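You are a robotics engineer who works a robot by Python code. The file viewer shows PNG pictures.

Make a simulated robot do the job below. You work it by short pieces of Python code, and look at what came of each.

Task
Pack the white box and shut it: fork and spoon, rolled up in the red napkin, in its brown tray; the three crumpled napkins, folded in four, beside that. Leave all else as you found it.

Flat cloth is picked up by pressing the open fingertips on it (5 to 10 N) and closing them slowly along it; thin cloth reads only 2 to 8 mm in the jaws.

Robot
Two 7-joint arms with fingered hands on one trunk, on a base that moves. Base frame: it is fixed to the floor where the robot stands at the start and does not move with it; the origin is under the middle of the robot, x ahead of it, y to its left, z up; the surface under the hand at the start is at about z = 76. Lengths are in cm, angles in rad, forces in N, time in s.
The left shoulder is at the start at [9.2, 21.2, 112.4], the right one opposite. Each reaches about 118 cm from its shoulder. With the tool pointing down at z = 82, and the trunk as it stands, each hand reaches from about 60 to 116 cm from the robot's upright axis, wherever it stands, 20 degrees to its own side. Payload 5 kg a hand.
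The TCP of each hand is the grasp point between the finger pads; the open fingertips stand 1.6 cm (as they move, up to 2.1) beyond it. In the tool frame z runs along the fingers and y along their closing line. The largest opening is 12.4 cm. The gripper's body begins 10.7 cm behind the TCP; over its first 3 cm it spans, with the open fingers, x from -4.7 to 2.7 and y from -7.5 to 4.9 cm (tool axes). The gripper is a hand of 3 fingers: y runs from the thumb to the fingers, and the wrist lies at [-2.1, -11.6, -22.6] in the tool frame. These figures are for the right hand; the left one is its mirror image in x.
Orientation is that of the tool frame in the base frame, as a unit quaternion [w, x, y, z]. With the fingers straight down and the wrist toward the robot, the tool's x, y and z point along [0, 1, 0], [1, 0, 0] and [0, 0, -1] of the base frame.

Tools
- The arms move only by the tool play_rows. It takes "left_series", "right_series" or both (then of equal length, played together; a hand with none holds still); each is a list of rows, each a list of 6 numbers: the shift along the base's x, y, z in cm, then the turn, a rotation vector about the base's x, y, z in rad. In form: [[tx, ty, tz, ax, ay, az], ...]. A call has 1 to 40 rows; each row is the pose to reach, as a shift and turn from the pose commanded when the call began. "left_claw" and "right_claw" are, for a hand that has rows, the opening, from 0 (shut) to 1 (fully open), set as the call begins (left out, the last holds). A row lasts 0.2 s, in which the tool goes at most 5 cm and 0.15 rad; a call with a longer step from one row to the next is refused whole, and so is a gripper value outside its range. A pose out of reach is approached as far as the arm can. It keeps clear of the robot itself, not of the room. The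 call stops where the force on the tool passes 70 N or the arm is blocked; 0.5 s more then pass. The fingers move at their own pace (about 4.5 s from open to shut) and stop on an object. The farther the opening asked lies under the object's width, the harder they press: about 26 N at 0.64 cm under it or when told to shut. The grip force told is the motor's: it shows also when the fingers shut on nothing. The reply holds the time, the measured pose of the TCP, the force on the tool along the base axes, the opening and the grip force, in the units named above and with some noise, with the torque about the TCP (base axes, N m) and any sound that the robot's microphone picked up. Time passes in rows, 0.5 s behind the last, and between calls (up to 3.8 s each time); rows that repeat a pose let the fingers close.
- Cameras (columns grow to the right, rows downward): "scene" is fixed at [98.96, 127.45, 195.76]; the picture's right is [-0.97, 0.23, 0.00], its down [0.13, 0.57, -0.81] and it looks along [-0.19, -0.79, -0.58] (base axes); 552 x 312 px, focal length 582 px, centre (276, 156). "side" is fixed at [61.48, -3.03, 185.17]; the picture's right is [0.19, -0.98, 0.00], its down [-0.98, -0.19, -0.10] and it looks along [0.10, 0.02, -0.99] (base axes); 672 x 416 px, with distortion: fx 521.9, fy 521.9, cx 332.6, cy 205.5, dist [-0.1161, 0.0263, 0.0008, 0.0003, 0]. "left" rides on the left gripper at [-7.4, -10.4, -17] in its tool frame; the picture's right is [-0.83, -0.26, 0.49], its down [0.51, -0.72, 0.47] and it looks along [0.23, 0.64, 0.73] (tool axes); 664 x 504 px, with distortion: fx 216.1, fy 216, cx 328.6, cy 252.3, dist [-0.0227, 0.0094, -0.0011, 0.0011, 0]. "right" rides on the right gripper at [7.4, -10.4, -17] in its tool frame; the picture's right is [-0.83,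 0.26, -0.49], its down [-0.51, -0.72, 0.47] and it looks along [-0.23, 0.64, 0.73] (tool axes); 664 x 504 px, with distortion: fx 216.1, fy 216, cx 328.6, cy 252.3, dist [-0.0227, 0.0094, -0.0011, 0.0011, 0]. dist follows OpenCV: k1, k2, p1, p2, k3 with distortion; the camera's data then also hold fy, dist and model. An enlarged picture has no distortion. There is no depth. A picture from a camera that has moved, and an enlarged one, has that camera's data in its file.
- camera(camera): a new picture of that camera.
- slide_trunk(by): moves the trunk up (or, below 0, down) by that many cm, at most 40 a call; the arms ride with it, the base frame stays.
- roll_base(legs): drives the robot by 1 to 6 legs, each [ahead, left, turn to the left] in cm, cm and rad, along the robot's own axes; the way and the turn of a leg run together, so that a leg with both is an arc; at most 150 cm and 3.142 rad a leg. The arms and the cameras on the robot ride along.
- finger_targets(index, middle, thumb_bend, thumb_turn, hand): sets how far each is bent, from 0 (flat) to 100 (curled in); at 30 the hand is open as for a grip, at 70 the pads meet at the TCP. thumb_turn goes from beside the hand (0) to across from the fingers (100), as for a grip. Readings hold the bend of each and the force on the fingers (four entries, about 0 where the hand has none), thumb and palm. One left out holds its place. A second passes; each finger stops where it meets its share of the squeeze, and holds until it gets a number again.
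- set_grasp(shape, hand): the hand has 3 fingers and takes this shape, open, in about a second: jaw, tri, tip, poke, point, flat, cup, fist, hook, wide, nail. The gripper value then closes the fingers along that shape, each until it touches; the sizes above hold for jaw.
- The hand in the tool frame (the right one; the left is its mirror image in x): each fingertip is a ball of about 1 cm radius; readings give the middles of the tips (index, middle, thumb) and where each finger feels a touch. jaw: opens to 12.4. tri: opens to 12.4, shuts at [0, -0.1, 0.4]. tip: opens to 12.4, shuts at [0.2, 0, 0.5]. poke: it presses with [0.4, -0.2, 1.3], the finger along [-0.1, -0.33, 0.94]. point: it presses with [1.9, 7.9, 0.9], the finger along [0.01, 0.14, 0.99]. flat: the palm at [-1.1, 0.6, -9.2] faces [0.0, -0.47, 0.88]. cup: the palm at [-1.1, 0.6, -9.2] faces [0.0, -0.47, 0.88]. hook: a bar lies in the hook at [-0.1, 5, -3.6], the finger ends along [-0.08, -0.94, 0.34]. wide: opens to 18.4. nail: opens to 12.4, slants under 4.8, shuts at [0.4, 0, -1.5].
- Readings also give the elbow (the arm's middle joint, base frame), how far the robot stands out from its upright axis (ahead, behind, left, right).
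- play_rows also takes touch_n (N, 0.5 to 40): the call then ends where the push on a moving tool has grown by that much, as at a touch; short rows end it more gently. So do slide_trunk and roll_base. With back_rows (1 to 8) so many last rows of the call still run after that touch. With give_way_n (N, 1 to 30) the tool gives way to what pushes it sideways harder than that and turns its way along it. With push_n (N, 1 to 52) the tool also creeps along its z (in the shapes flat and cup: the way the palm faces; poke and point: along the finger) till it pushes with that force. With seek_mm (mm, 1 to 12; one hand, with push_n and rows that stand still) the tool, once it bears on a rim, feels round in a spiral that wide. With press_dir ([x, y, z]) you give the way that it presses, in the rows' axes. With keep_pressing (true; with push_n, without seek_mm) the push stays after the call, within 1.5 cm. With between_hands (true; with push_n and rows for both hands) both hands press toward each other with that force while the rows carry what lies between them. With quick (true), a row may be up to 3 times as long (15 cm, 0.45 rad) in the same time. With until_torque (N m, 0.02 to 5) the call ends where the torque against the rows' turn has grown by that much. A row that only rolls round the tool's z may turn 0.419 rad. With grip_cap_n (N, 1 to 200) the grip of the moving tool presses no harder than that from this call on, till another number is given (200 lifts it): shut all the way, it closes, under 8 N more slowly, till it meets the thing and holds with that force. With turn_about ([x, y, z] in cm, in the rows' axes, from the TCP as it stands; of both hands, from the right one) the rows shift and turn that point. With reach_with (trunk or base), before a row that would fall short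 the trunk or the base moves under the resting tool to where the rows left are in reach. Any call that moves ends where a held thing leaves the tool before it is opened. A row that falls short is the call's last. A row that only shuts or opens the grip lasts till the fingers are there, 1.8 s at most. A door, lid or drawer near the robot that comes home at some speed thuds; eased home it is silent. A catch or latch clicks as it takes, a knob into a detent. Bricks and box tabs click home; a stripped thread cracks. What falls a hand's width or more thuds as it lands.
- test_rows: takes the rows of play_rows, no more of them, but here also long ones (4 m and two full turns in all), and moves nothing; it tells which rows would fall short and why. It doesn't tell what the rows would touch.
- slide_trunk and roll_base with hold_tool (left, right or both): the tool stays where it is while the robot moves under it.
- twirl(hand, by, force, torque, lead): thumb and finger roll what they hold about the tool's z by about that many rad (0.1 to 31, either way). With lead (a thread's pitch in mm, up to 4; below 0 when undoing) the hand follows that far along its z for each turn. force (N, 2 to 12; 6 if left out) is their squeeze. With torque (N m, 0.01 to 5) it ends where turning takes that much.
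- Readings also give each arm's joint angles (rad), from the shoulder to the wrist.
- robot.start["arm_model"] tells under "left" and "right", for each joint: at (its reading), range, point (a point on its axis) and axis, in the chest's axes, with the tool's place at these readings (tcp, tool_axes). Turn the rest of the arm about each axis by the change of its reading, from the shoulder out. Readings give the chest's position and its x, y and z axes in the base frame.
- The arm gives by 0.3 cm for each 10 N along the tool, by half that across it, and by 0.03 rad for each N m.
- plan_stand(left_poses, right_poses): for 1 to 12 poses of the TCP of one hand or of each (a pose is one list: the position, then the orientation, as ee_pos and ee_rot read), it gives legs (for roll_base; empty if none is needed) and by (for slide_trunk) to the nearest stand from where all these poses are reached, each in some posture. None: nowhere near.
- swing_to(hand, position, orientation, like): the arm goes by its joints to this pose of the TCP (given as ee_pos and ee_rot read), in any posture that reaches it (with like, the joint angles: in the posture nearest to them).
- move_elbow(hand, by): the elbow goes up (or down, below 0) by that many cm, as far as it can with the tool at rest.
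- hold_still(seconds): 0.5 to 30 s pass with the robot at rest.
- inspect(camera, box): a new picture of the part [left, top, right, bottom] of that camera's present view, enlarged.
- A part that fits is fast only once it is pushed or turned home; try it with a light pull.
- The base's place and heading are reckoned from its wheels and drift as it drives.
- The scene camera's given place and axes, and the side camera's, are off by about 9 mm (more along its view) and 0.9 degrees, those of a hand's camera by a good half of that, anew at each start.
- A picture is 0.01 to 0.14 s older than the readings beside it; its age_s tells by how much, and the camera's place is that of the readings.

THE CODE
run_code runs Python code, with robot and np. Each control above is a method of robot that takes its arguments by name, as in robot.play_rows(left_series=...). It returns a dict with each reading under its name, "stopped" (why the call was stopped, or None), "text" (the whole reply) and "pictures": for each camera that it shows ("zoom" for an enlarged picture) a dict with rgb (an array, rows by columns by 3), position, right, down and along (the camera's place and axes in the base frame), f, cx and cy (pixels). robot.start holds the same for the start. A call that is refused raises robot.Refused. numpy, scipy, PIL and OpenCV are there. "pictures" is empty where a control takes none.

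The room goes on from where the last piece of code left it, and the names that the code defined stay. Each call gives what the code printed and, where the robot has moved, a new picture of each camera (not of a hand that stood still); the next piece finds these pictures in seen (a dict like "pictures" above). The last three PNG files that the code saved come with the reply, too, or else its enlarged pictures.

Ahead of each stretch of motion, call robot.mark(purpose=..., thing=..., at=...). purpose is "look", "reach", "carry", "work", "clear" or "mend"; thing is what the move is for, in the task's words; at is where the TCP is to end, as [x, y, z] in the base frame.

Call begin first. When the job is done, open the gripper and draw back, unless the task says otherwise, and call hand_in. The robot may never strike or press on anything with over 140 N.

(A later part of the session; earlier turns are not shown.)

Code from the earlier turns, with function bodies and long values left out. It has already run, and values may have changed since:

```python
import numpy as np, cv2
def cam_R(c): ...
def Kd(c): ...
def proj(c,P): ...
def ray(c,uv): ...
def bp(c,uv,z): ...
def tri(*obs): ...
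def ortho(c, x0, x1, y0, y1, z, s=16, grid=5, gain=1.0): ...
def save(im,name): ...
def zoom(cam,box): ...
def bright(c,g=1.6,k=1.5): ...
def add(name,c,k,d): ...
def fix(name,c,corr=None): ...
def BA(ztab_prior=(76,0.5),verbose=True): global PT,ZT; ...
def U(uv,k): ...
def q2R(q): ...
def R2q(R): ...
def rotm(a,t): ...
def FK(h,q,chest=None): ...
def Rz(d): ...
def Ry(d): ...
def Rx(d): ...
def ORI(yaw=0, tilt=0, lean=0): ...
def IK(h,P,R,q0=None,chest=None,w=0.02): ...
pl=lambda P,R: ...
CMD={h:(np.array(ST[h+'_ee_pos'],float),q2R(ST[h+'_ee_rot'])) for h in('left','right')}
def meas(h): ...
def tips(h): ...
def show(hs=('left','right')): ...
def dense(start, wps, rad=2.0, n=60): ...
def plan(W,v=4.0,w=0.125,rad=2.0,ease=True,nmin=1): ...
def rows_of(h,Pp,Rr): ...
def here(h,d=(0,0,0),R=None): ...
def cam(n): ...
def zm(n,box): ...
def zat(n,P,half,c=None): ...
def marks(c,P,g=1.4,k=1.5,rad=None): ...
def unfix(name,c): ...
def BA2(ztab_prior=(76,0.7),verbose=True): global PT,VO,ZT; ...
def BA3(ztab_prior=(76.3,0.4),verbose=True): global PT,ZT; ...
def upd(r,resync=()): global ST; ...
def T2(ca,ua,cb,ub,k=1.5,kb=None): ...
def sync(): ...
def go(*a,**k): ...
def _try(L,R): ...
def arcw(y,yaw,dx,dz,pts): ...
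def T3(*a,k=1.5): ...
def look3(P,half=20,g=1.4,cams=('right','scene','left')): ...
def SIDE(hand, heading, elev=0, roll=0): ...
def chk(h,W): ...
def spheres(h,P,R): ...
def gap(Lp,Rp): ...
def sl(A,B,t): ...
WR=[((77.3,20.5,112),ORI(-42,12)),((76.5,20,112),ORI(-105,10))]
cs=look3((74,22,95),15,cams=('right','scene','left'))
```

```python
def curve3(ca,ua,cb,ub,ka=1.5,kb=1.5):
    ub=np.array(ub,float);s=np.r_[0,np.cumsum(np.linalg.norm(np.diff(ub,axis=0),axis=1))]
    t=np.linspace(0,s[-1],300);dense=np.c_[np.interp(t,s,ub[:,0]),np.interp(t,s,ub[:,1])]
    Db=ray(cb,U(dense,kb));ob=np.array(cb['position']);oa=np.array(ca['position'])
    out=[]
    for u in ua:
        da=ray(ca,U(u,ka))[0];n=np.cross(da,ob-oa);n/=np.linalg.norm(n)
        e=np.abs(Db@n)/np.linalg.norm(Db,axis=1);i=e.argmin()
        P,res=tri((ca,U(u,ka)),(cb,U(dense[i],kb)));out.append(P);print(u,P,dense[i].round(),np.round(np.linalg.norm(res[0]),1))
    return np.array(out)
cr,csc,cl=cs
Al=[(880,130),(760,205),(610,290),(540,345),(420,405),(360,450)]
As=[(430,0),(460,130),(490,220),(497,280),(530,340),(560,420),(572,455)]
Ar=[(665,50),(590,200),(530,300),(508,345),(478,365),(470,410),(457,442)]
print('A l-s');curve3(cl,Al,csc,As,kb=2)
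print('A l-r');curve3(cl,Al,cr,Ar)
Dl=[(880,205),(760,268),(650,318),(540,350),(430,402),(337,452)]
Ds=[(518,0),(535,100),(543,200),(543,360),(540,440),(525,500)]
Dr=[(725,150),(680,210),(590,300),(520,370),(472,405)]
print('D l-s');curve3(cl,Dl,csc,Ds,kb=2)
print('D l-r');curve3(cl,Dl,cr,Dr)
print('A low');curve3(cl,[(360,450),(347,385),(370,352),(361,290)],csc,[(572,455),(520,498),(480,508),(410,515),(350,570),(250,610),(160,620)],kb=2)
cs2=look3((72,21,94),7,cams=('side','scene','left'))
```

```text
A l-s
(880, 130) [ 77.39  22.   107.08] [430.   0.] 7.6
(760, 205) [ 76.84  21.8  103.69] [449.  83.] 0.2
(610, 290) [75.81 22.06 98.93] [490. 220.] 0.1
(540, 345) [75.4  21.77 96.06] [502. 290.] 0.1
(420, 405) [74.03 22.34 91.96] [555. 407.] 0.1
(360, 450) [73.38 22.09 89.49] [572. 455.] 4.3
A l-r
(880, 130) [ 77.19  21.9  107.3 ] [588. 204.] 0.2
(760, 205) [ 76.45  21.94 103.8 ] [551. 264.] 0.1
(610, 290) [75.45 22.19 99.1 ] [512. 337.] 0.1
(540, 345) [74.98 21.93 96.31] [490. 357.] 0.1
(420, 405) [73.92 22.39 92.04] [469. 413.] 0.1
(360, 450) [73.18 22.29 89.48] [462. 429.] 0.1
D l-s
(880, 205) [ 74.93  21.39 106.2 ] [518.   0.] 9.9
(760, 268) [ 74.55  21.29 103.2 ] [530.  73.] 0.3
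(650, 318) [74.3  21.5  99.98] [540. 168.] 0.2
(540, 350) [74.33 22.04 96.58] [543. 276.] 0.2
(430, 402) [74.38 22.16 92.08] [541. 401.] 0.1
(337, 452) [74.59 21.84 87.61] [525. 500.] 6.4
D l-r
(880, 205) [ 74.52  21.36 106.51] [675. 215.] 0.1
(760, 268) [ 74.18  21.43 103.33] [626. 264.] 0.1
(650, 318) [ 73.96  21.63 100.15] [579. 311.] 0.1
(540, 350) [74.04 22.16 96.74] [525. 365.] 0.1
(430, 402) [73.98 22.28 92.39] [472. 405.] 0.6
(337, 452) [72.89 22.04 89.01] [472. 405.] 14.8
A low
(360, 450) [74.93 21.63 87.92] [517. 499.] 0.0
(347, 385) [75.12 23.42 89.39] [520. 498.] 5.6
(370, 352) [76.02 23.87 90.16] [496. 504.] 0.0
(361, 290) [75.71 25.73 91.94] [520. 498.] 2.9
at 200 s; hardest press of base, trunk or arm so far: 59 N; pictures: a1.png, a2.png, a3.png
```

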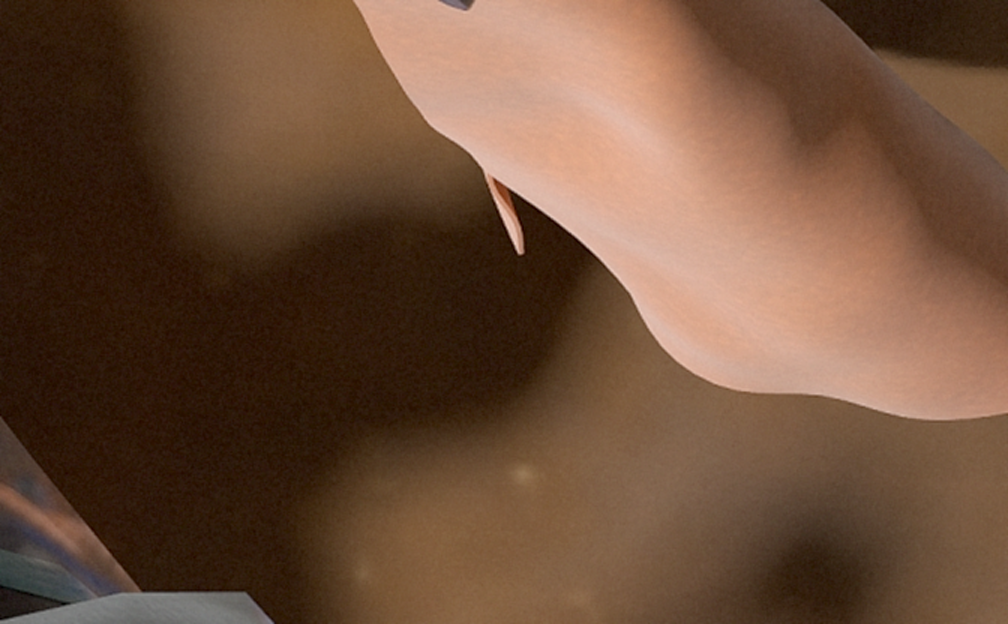

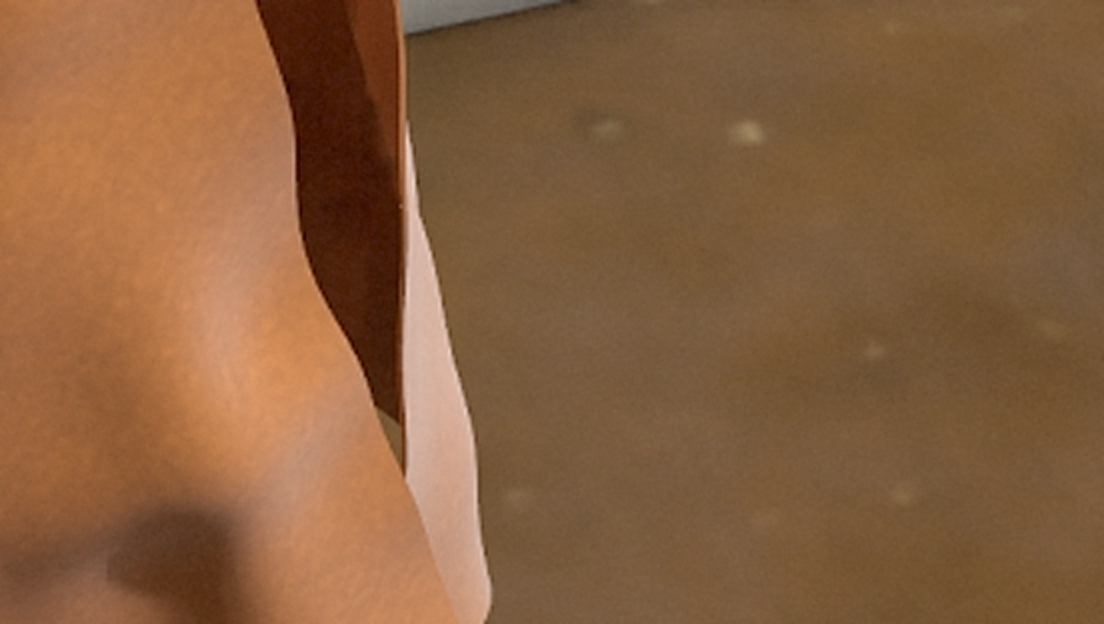

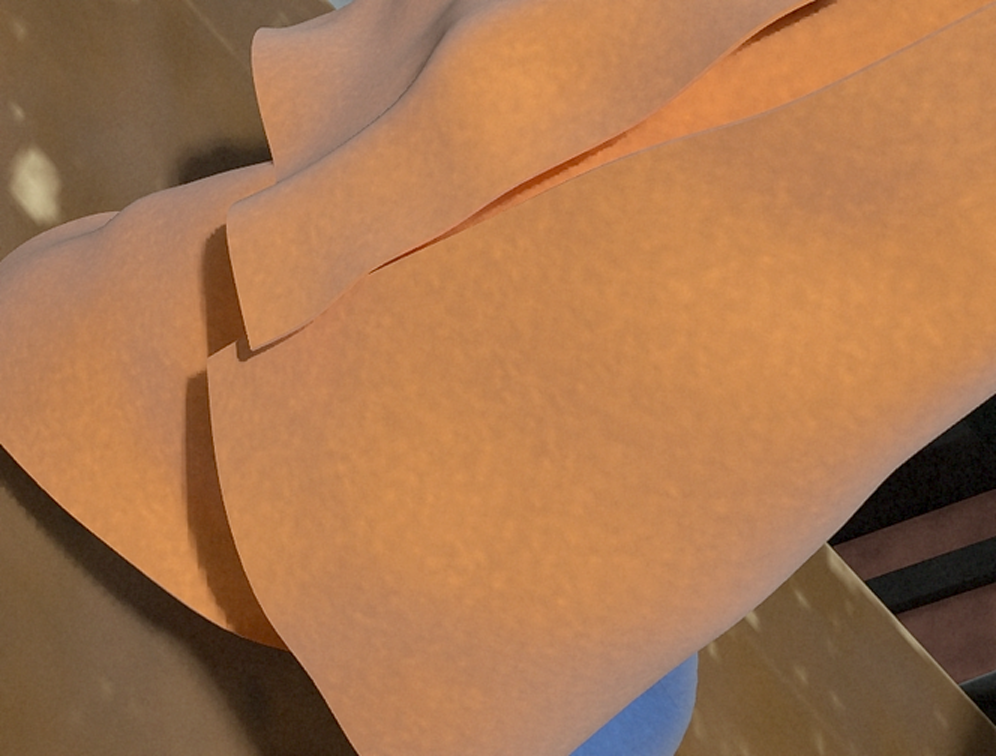

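```python
for hd,el,ro in [(-10,-25,0),(-10,-35,0),(-10,-35,15),(-10,-35,-15),(0,-35,0),(-15,-30,0)]:
    R=SIDE('left',hd,el,ro);print(hd,el,ro,R[:,1].round(2));chk('left',[((76,24.7,91.4),R)])
RLs=SIDE('left',-10,-32,0)
th=np.array([75.8,21.9,91.3]);Pt=th+2.7*RLs[:,1]-0.3*RLs[:,2];print(Pt)
WL=[(Pt+np.array([-7,-1.5,1.2]),RLs),(Pt+np.array([-3,-1.0,0]),RLs),(Pt,RLs)]
print(gap(WL[0],CMD['right']),gap(WL[2],CMD['right']))
r=go(L=WL,lc=3.4,v=1.8,w=0.1,rad=2,test=True)
```

```text
-10 -25 0 [0.17 0.98 0.  ]
left [76.  24.7 91.4] [ 1.38  0.65 -1.45  2.   -0.2  -1.82  3.  ] 0.0 [[39.0, 59.0, 103.0], [53.0, 17.0, 99.0]]
-10 -35 0 [0.17 0.98 0.  ]
left [76.  24.7 91.4] [ 1.53  0.65 -1.54  2.    0.06 -1.85  2.98] 0.0 [[42.0, 59.0, 107.0], [55.0, 17.0, 103.0]]
-10 -35 15 [0.31 0.93 0.21]
left [76.  24.7 91.4] [ 1.56  0.67 -1.64  2.02 -0.08 -1.81  2.82] 0.0 [[42.0, 60.0, 109.0], [53.0, 18.0, 100.0]]
-10 -35 -15 [ 0.02  0.98 -0.21]
left [76.  24.7 91.4] [ 1.34  0.6  -1.25  1.99  0.09 -1.9   3.  ] 0.0 [[40.0, 57.0, 101.0], [56.0, 16.0, 105.0]]
0 -35 0 [0. 1. 0.]
left [76.  24.7 91.4] [ 1.47  0.57 -1.45  1.93  0.05 -2.01  3.  ] 0.35 [[43.0, 56.0, 105.0], [56.0, 13.0, 103.0]]
-15 -30 0 [0.26 0.97 0.  ]
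left [76.  24.7 91.4] [ 1.51  0.7  -1.56  2.03 -0.05 -1.75  3.  ] 0.0 [[41.0, 61.0, 107.0], [53.0, 19.0, 101.0]]
[76.01830078 24.60315954 91.45897578]
(np.float64(15.4), 0, 3) (np.float64(9.4), 0, 7)
13 rows: every row is in reach
left fingertips at the last pose, as now bent (base frame): [[77.4, 27.7, 92.0], [76.2, 27.9, 89.9], [75.7, 21.2, 91.2]]
at 200 s; hardest press of base, trunk or arm so far: 59 N; pictures: scene, side
```

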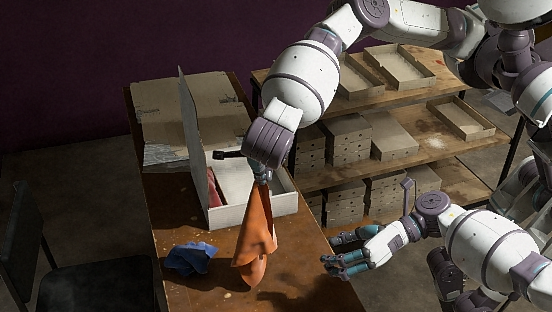

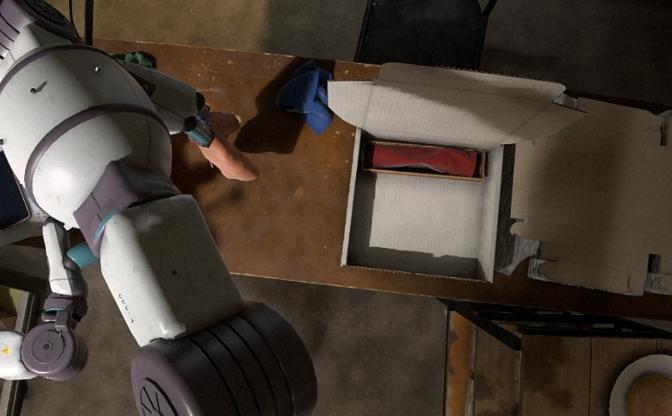

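```python
WL=[(Pt+np.array([-7,-1.0,1.2]),RLs),(Pt+np.array([-3,-1.4,0]),RLs),(Pt+np.array([0,-0.2,0]),RLs)]
robot.mark(purpose='reach',thing='orange napkin corner',at=Pt.round(1).tolist())
r=go(L=WL,lc=3.4,v=1.6,w=0.1,rad=1.5)
cs=look3((75,22,91),8,cams=('right','scene','left'))
print(tips('left'))
```

```text
t 203.2 stopped None
left P [76.03, 24.42, 91.46] cmd [76.02 24.4  91.46] rerr [-0.002 -0.002  0.004] F [-1.0, -0.4, -0.1] w 3.46 g 0.1 ff [0.1, 0.1, 0.0, 0.0, 0.1, 0.0] el [30.3, 51.61, 88.5]
  > left joints allow a turn about the tool's z of: [3.491, -1.92]
  > hardest press of base, trunk or arm so far: 59 N
  > stops so far: 1
[[77.37030063 26.9603671  91.99742834]
 [76.11960324 27.02004001 89.88536887]
 [75.74207477 21.66874264 91.30353272]]
at 204 s; hardest press of base, trunk or arm so far: 59 N; pictures: scene, left, side, a1.png, a2.png, a3.png
```

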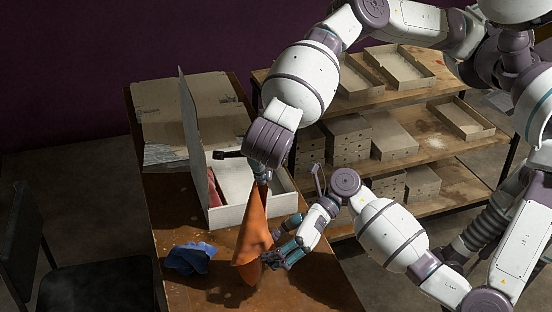

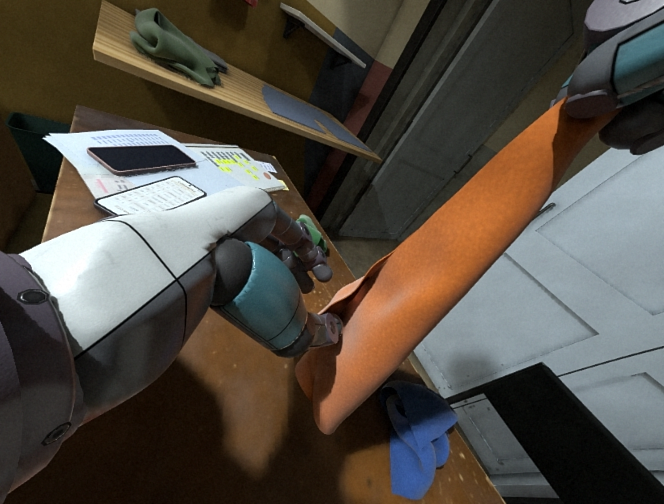

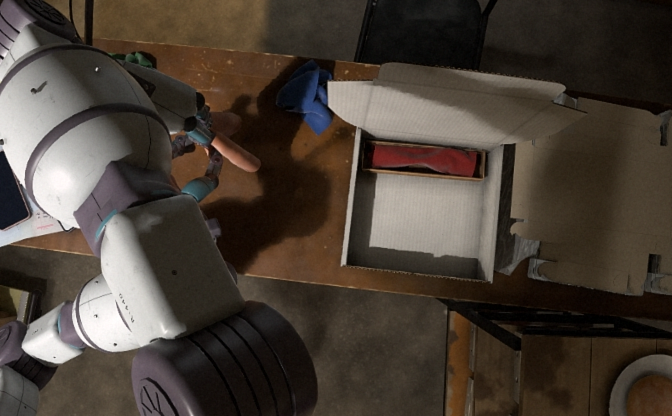

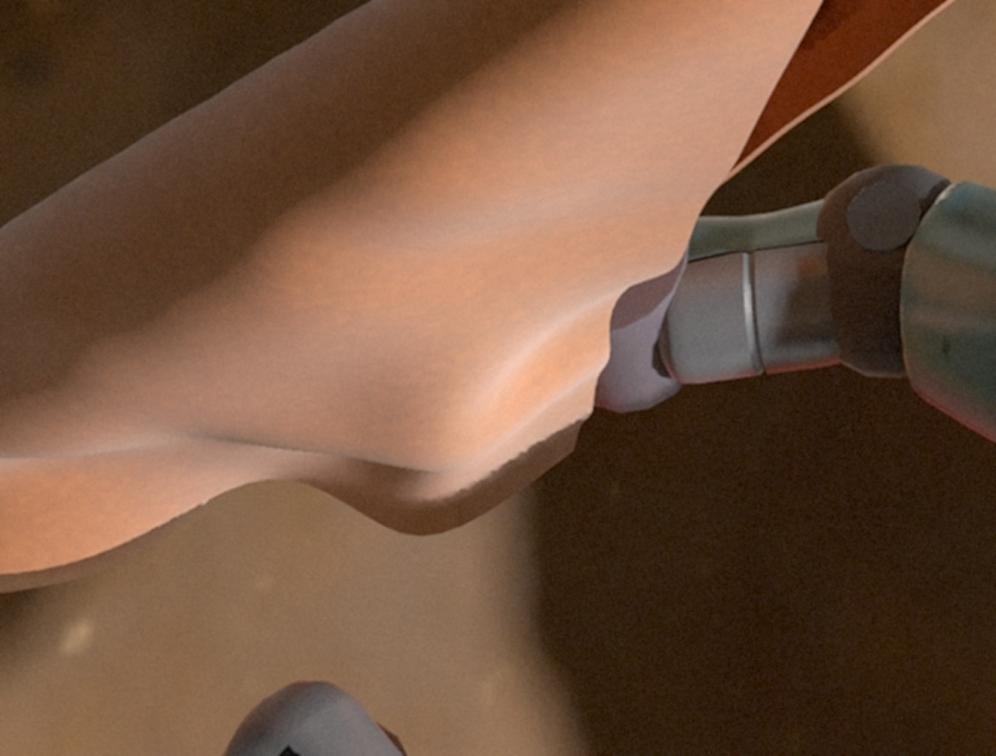

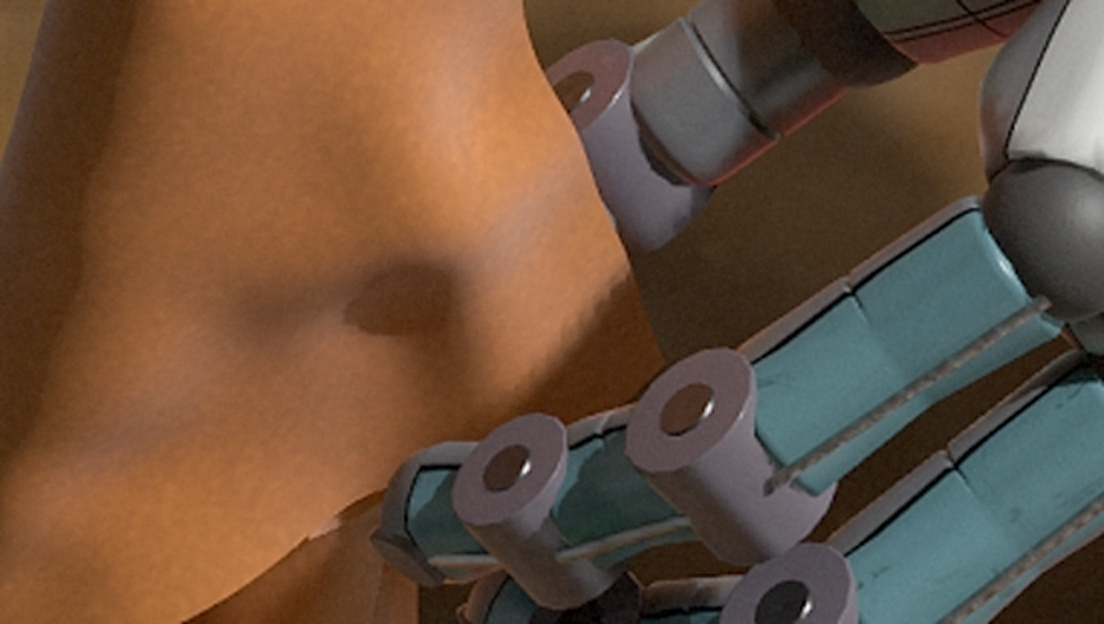

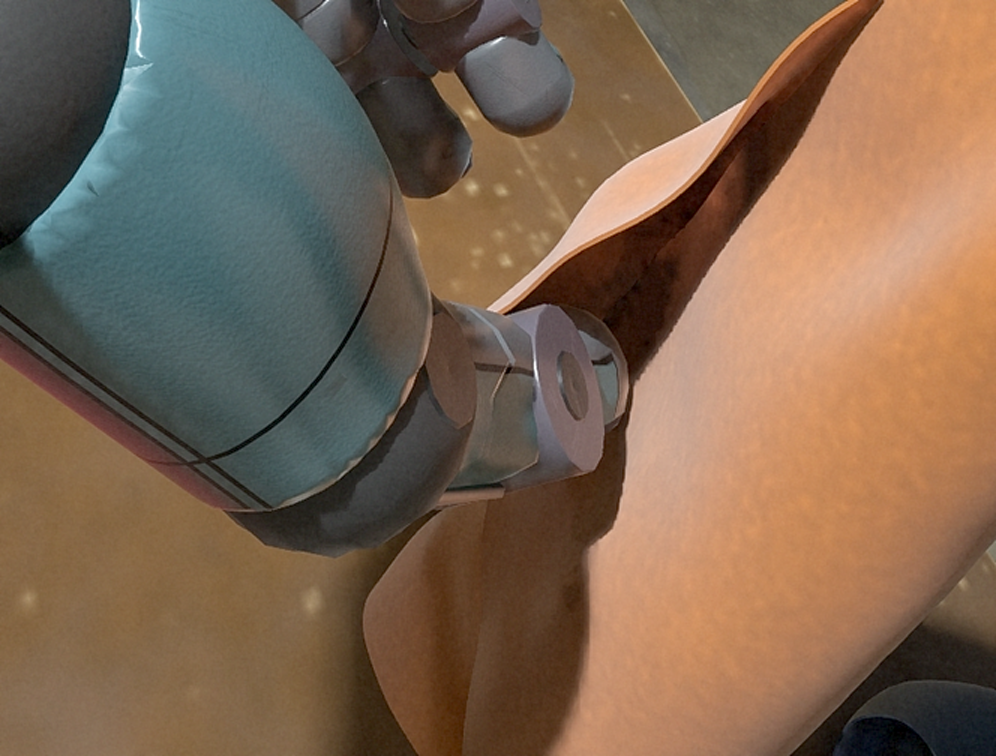

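```python
r=go(L=[here('left',(-0.45,-0.9,-0.1))],lc=0,nmin=7,grip_cap_n=22)
cs=look3((75,22,91),8,cams=('right','scene','left'))
print(tips('left'))
```

```text
t 207.2 stopped None
left P [75.6, 23.51, 91.39] cmd [75.57 23.5  91.36] rerr [-0.001 -0.003 -0.003] F [-1.4, -0.3, 0.0] w 0.0 g 21.8 ff [0.1, 0.0, 0.0, 0.0, 0.1, 0.1] el [30.3, 50.88, 88.18]
  > left joints allow a turn about the tool's z of: [3.491, -1.92]
  > hardest press of base, trunk or arm so far: 59 N
  > stops so far: 1
[[76.64729039 23.72385845 91.91473555]
 [75.14992827 23.79846508 89.75463358]
 [75.69402011 22.45744851 91.09352812]]
at 207 s; hardest press of base, trunk or arm so far: 59 N; pictures: scene, left, side, a1.png, a2.png, a3.png
```

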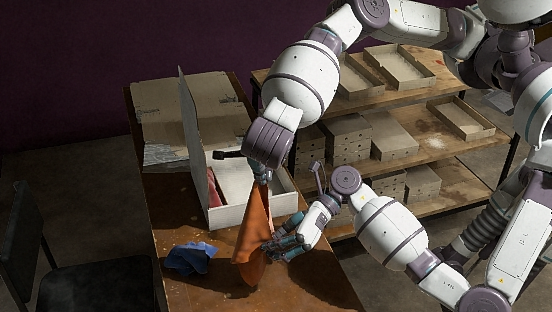

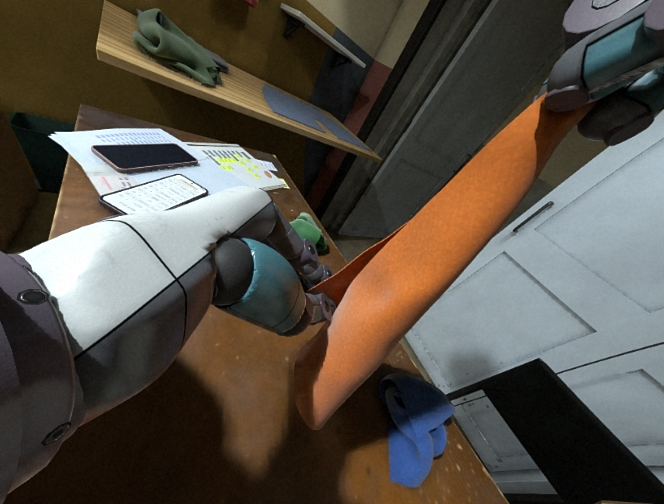

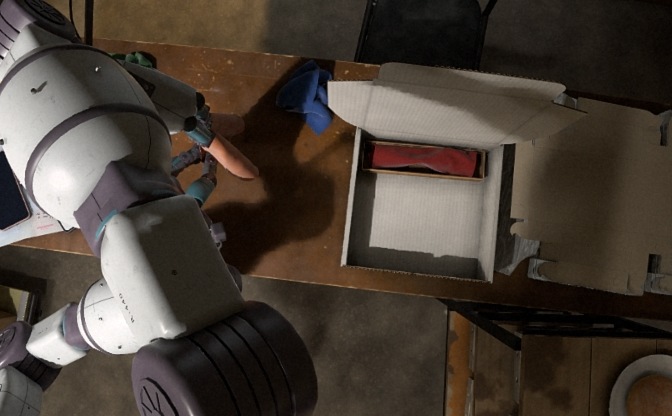

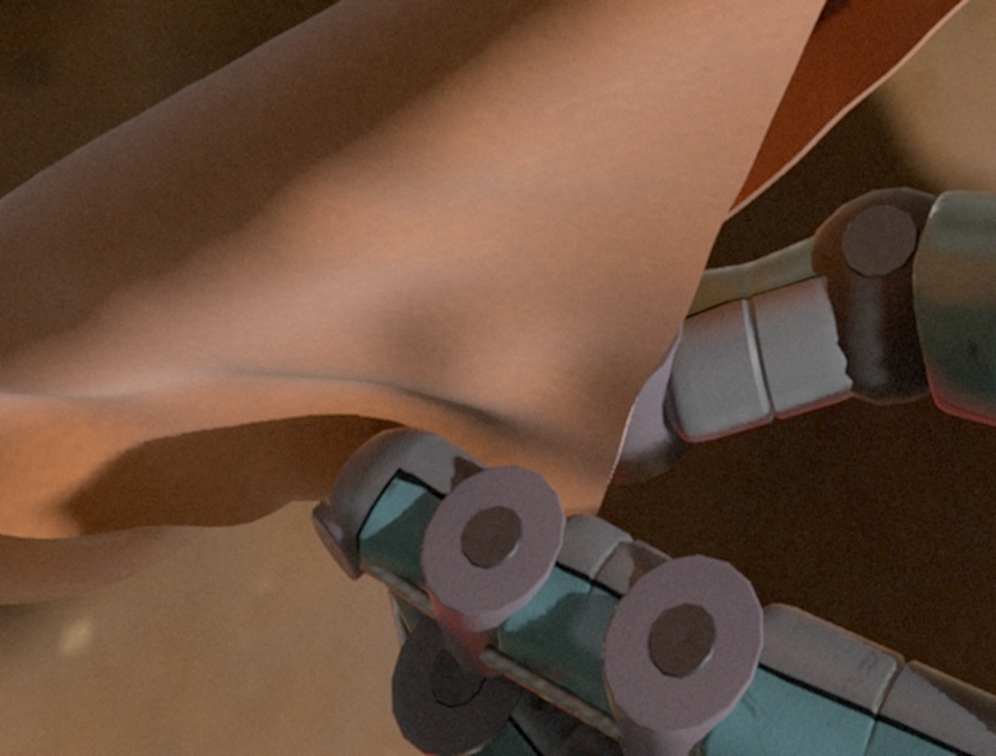

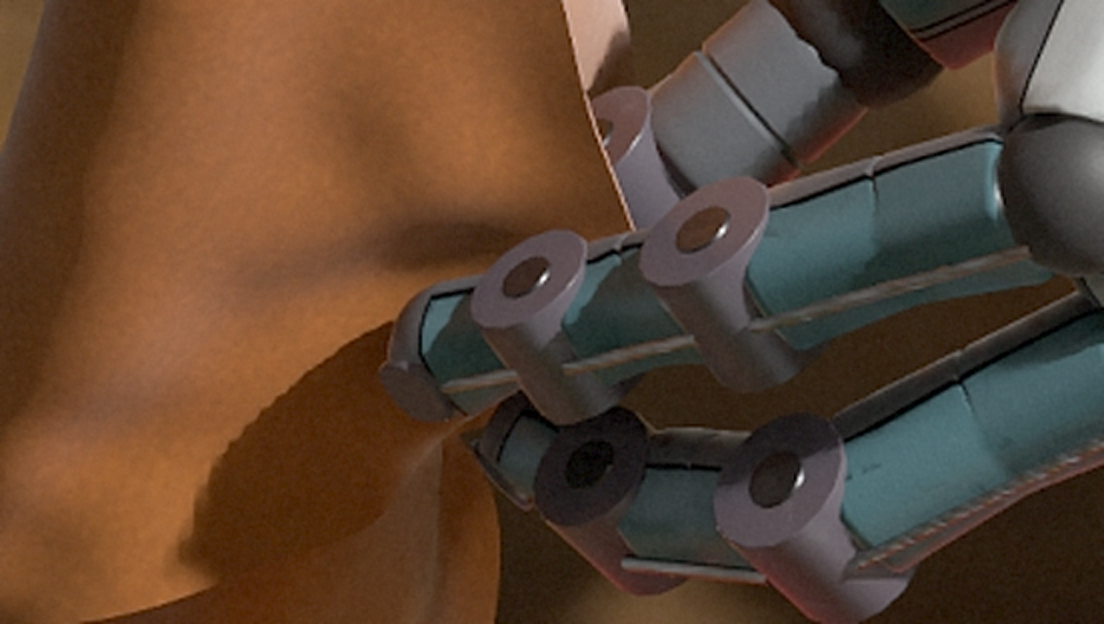

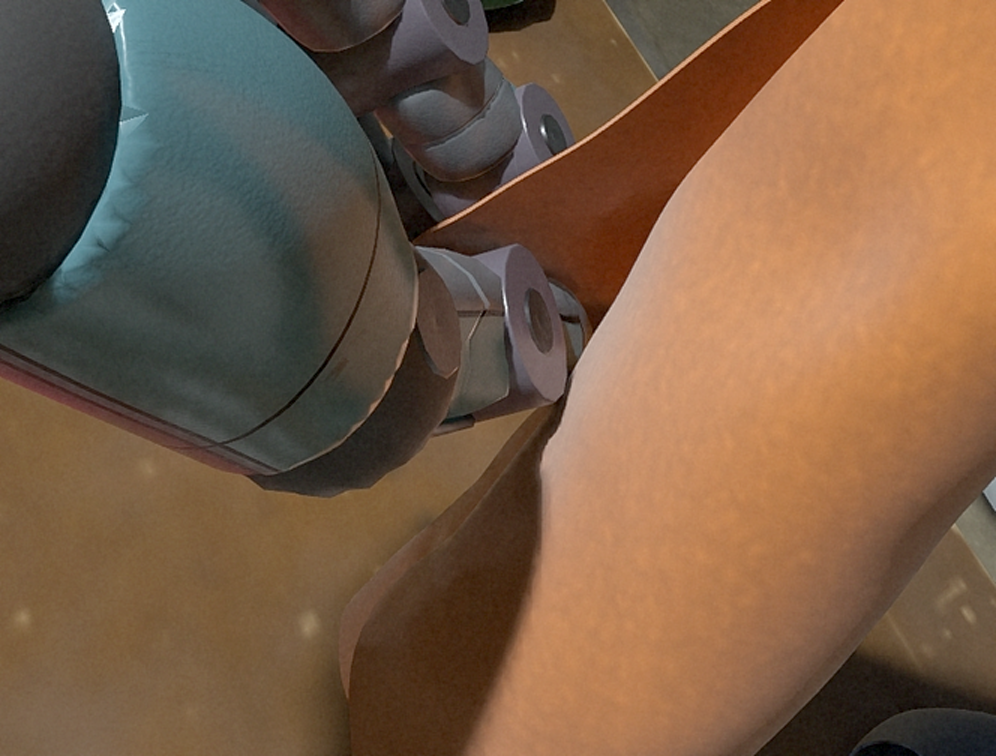

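```python
PL0,RL0=CMD['left'];PR0,RR0=CMD['right']
d0=PL0-PR0;D=np.linalg.norm(d0);print(D)
PR1=np.array([66,15,104.]);RL1=ORI(-10,15);RR1=ORI(10,15)
WL=[];WR=[]
for t in np.linspace(0,1,9)[1:]:
    s=t**1.25
    u=(1-s)*d0/D+s*np.array([0,1,0]);u/=np.linalg.norm(u)
    p=PR0+(PR1-PR0)*np.array([t,t,t**2.5])
    WR.append((p,ORI(-105+115*t,10+5*t)));WL.append((p+u*(D-0.8*np.sin(np.pi*t)-0.3*t),sl(RL0,RL1,s)))
    print(p.round(1),WL[-1][0].round(1),gap(WL[-1],WR[-1]))
chk('left',WL)
r=go(L=WL,R=WR,v=2.2,w=0.12,rad=1,test=True)
```

```text
20.944348424228988
[ 75.2  19.4 111.9] [74.3 24.4 92. ] (np.float64(9.9), 0, 7)
[ 73.9  18.8 111.7] [73.  26.1 92.8] (np.float64(9.6), 0, 7)
[ 72.6  18.1 111.3] [71.8 28.3 94. ] (np.float64(9.8), 0, 4)
[ 71.3  17.5 110.6] [70.6 30.9 95.8] (np.float64(7.9), 0, 4)
[ 70.   16.9 109.5] [69.4 33.3 98.1] (np.float64(7.5), 5, 5)
[ 68.6  16.3 108.1] [ 68.3  35.  100.7] (np.float64(3.9), 0, 0)
[ 67.3  15.6 106.3] [ 67.2  35.7 102.8] (np.float64(2.1), 0, 0)
[ 66.  15. 104.] [ 66.   35.6 104. ] (np.float64(5.9), 0, 0)
left [74.3 24.4 92. ] [ 0.96  0.51 -0.89  2.07 -0.41 -1.72  2.37] 0.0 [[30.0, 54.0, 89.0], [52.0, 18.0, 102.0]]
left [73.  26.1 92.8] [ 0.97  0.62 -0.9   2.14 -0.33 -1.66  2.26] 0.0 [[29.0, 58.0, 92.0], [50.0, 21.0, 103.0]]
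left [71.8 28.3 94. ] [ 0.99  0.74 -0.9   2.21 -0.22 -1.57  2.12] 0.0 [[28.0, 63.0, 95.0], [49.0, 26.0, 105.0]]
left [70.6 30.9 95.8] [ 1.03  0.88 -0.9   2.27 -0.07 -1.46  1.97] 0.0 [[27.0, 68.0, 100.0], [48.0, 30.0, 108.0]]
left [69.4 33.3 98.1] [ 1.09  1.02 -0.89  2.32  0.11 -1.34  1.78] 0.0 [[25.0, 72.0, 105.0], [48.0, 35.0, 112.0]]
left [ 68.3  35.  100.7] [ 1.18  1.12 -0.89  2.33  0.31 -1.23  1.55] 0.0 [[24.0, 75.0, 110.0], [48.0, 38.0, 116.0]]
left [ 67.2  35.7 102.8] [ 1.28  1.18 -0.9   2.33  0.52 -1.17  1.26] 0.0 [[24.0, 76.0, 114.0], [49.0, 40.0, 120.0]]
left [ 66.   35.6 104. ] [ 1.37  1.19 -0.92  2.31  0.72 -1.16  0.95] 0.0 [[24.0, 76.0, 115.0], [50.0, 41.0, 123.0]]
18 rows: every row is in reach
left fingertips at the last pose, as now bent (base frame): [[66.3, 34.6, 103.6], [66.5, 37.2, 103.6], [65.1, 35.9, 103.3]]
right fingertips at the last pose, as now bent (base frame): [[66.3, 16.1, 103.6], [66.3, 13.5, 103.7], [65.3, 14.9, 103.4]]
at 207 s; hardest press of base, trunk or arm so far: 59 N; pictures: scene, side
```

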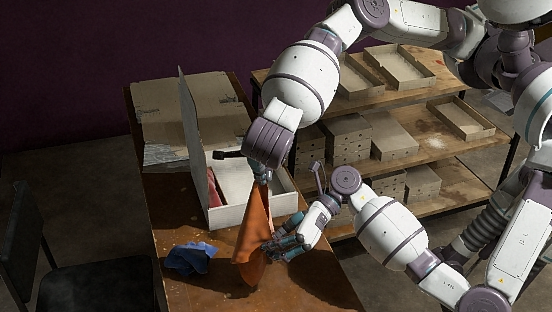

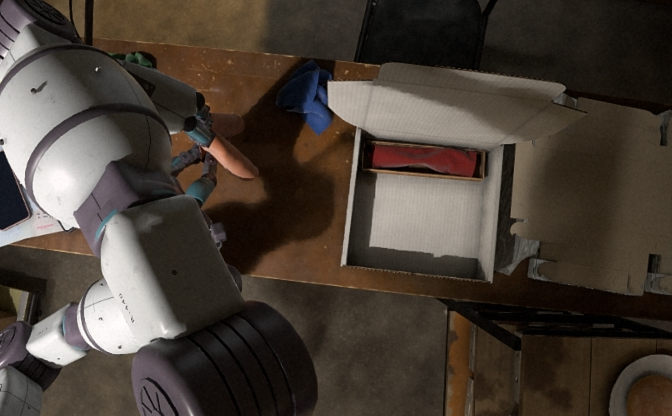

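```python
WR=[(p,ORI(-105+115*(1-(1-t)**1.5),10+5*t)) for (p,_),t in zip(WR,np.linspace(0,1,9)[1:])]
print([gap(a,b)[0] for a,b in zip(WL,WR)])
robot.mark(purpose='work',thing='orange napkin',at=[66,25,104])
r=go(L=WL,R=WR,v=2.0,w=0.12,rad=1,hold=1)
cs=look3((66,25,94),22,cams=('right','scene','left'))
```

```text
[np.float64(9.8), np.float64(9.6), np.float64(8.7), np.float64(7.1), np.float64(7.4), np.float64(3.8), np.float64(3.9), np.float64(5.9)]
t 212.2 stopped None
left P [65.85, 35.67, 104.02] cmd [ 66.    35.64 104.  ] rerr [ 0.001 -0.005 -0.002] F [-0.1, -0.6, -0.4] w 0.0 g 21.9 ff [0.0, 0.1, 0.0, 0.1, 0.0, 0.0] el [24.19, 76.51, 115.78]
right P [65.94, 15.06, 104.04] cmd [ 66.  15. 104.] rerr [ 0.     0.003 -0.004] F [0.3, 0.9, -0.4] w 0.0 g 22.0 ff [0.1, 0.0, 0.0, 0.1, 0.0, 0.1] el [46.61, -28.51, 144.6]
  > left joints allow a turn about the tool's z of: [4.014, -1.92]
  > right joints allow a turn about the tool's z of: [1.396, -1.047]
  > hardest press of base, trunk or arm so far: 59 N
  > stops so far: 1
at 213 s; hardest press of base, trunk or arm so far: 59 N; pictures: scene, right, left, side, a1.png, a2.png, a3.png
```

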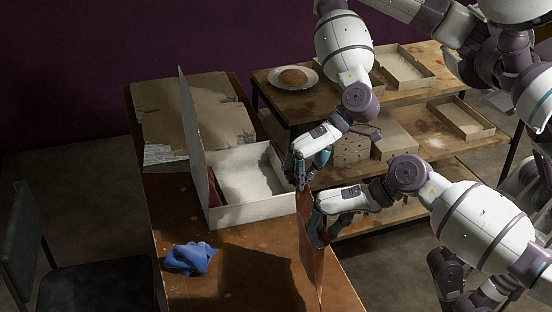

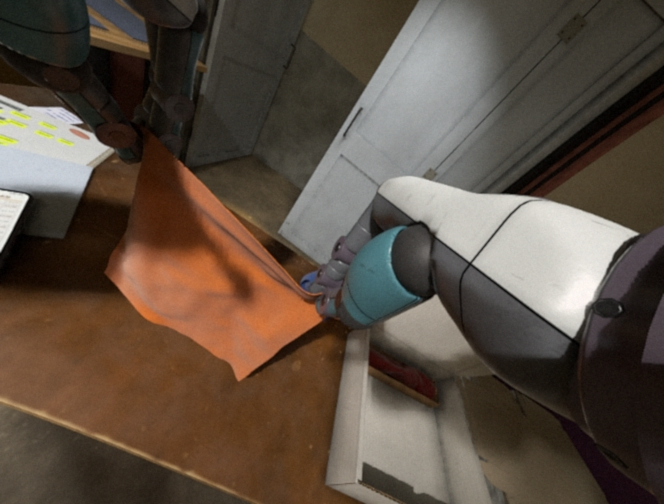

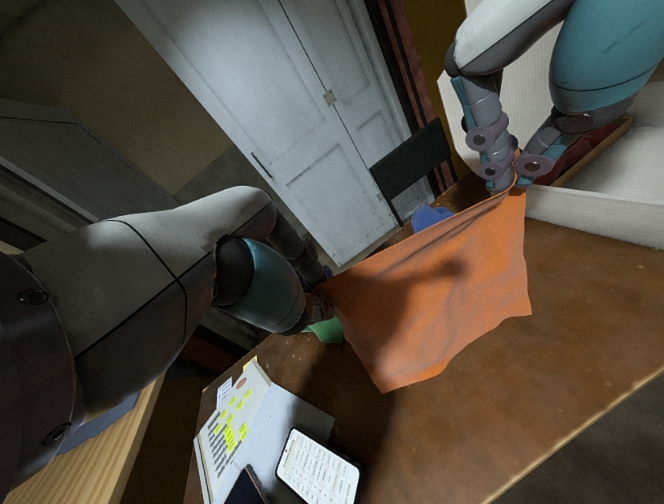

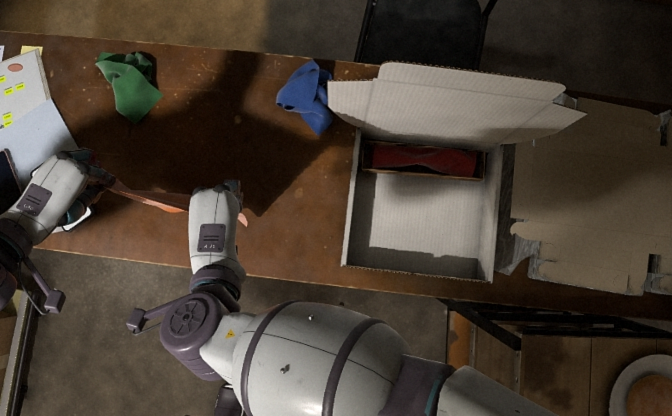

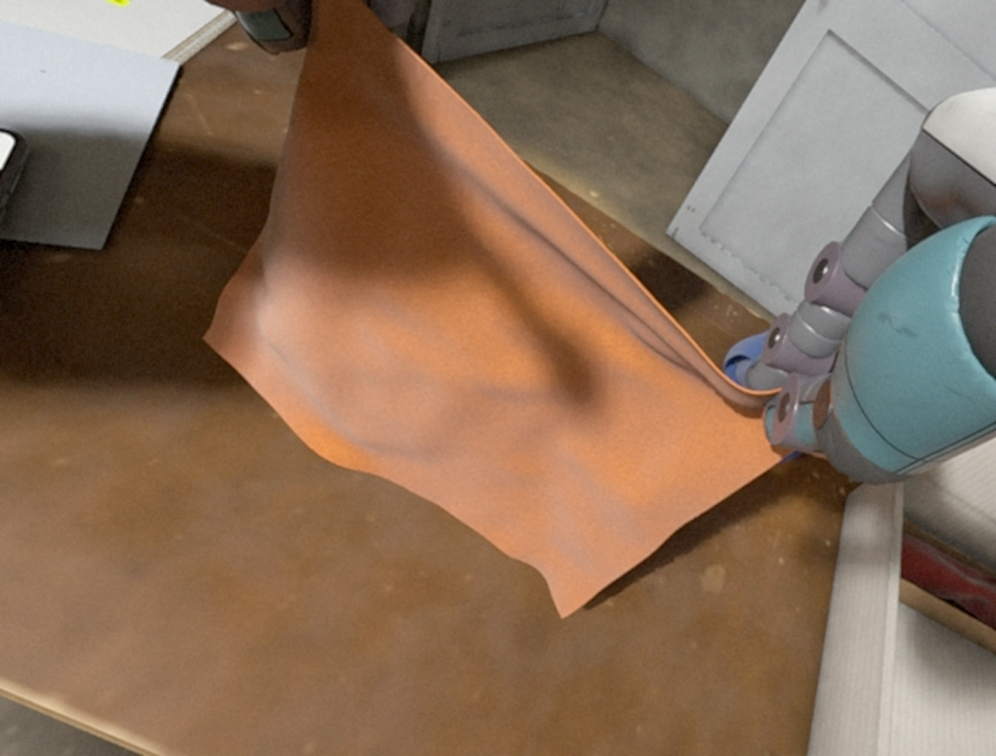

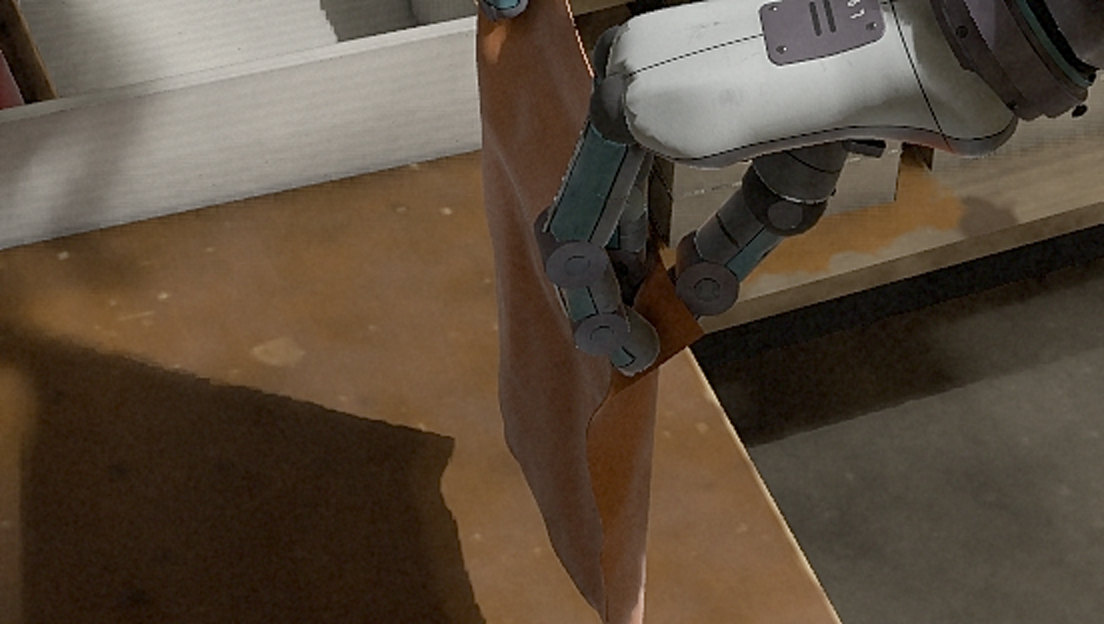

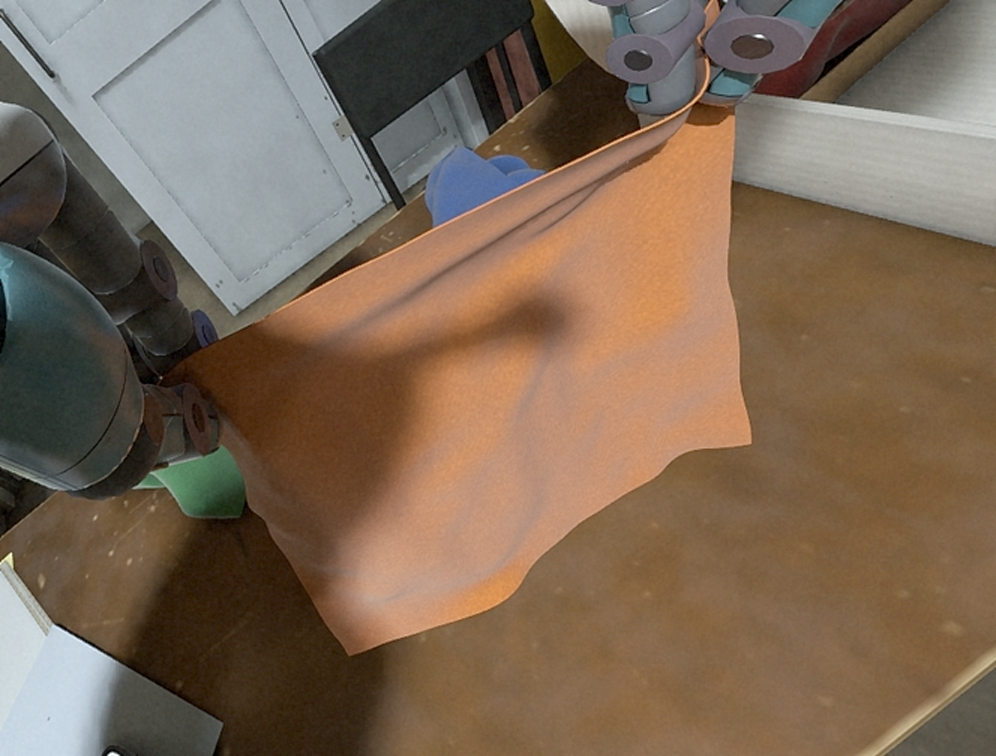

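```python
cr,csc,cl=cs
print('D',T3((cr,(563,618)),(cl,(751,443))))
print('C2',T3((cr,(204,337)),(cl,(350,656))))
c=cam('side');c2=zat('side',(64,14,81),6);save(bright(c2,1.4,1.5),'b1.png')
c3=zat('scene',(66,30,92),25);save(bright(c3,1.4,2),'b2.png')
```

```text
D (array([64.13, 15.5 , 80.72]), [array([-4. ,  5.6]), array([-5.8, -5.2])])
C2 (array([65.05, 39.41, 83.02]), [array([-5.2,  3.5]), array([-2.6, -4.9])])
at 213 s; hardest press of base, trunk or arm so far: 59 N; pictures: b1.png, b2.png
```

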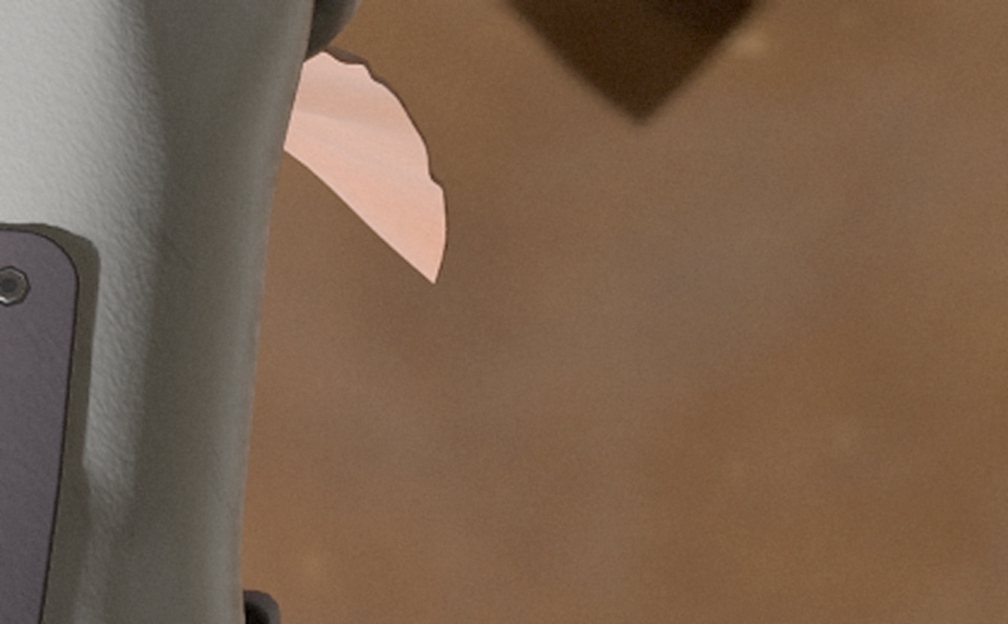

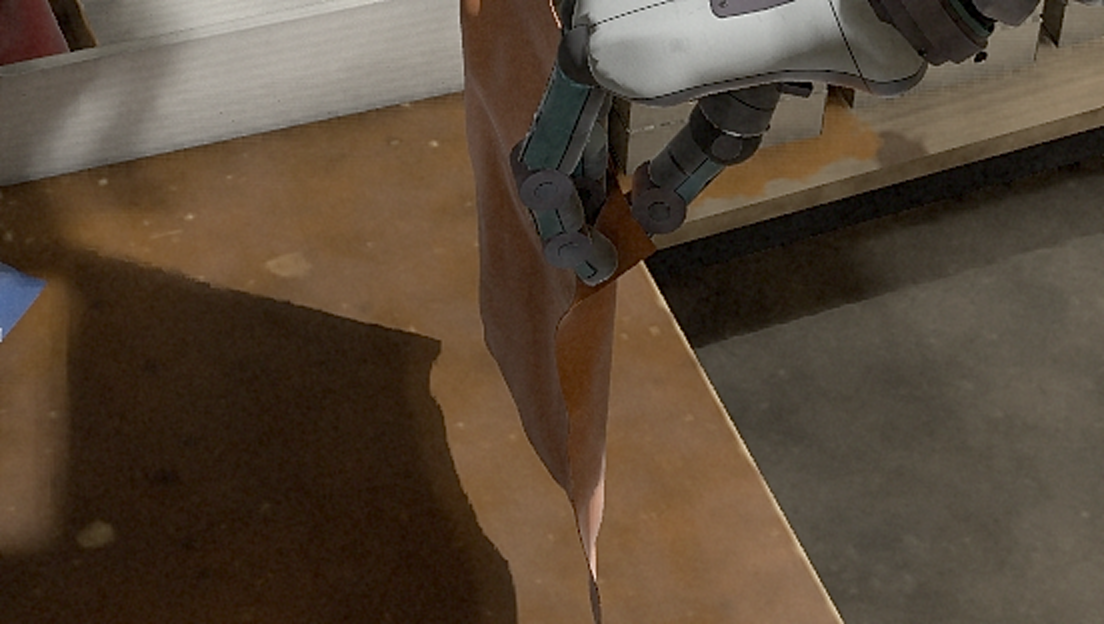

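```python
print('D',T3((cr,(563,618)),(cl,(751,443)),(c2,(435,283))), T3((cl,(751,443)),(c2,(435,283))),T3((cr,(563,618)),(c2,(435,283))))
c3=zat('scene',(65,33,86),18);save(bright(c3,1.6,2),'b2.png')
c4=zat('scene',(66,25,104),12);save(bright(c4,1.6,2),'b3.png')
```

```text
D (array([64.31, 15.28, 80.1 ]), [array([-2.8,  7.2]), array([-5.4, -4.5]), array([-6.6, -6.9])]) (array([64.14, 15.17, 79.58]), [array([-1.7, -0.5]), array([1.8, 5.2])]) (array([64.38, 15.25, 80.87]), [array([0.8, 3.8]), array([-11., -13.])])
at 213 s; hardest press of base, trunk or arm so far: 59 N; pictures: b2.png, b3.png
```

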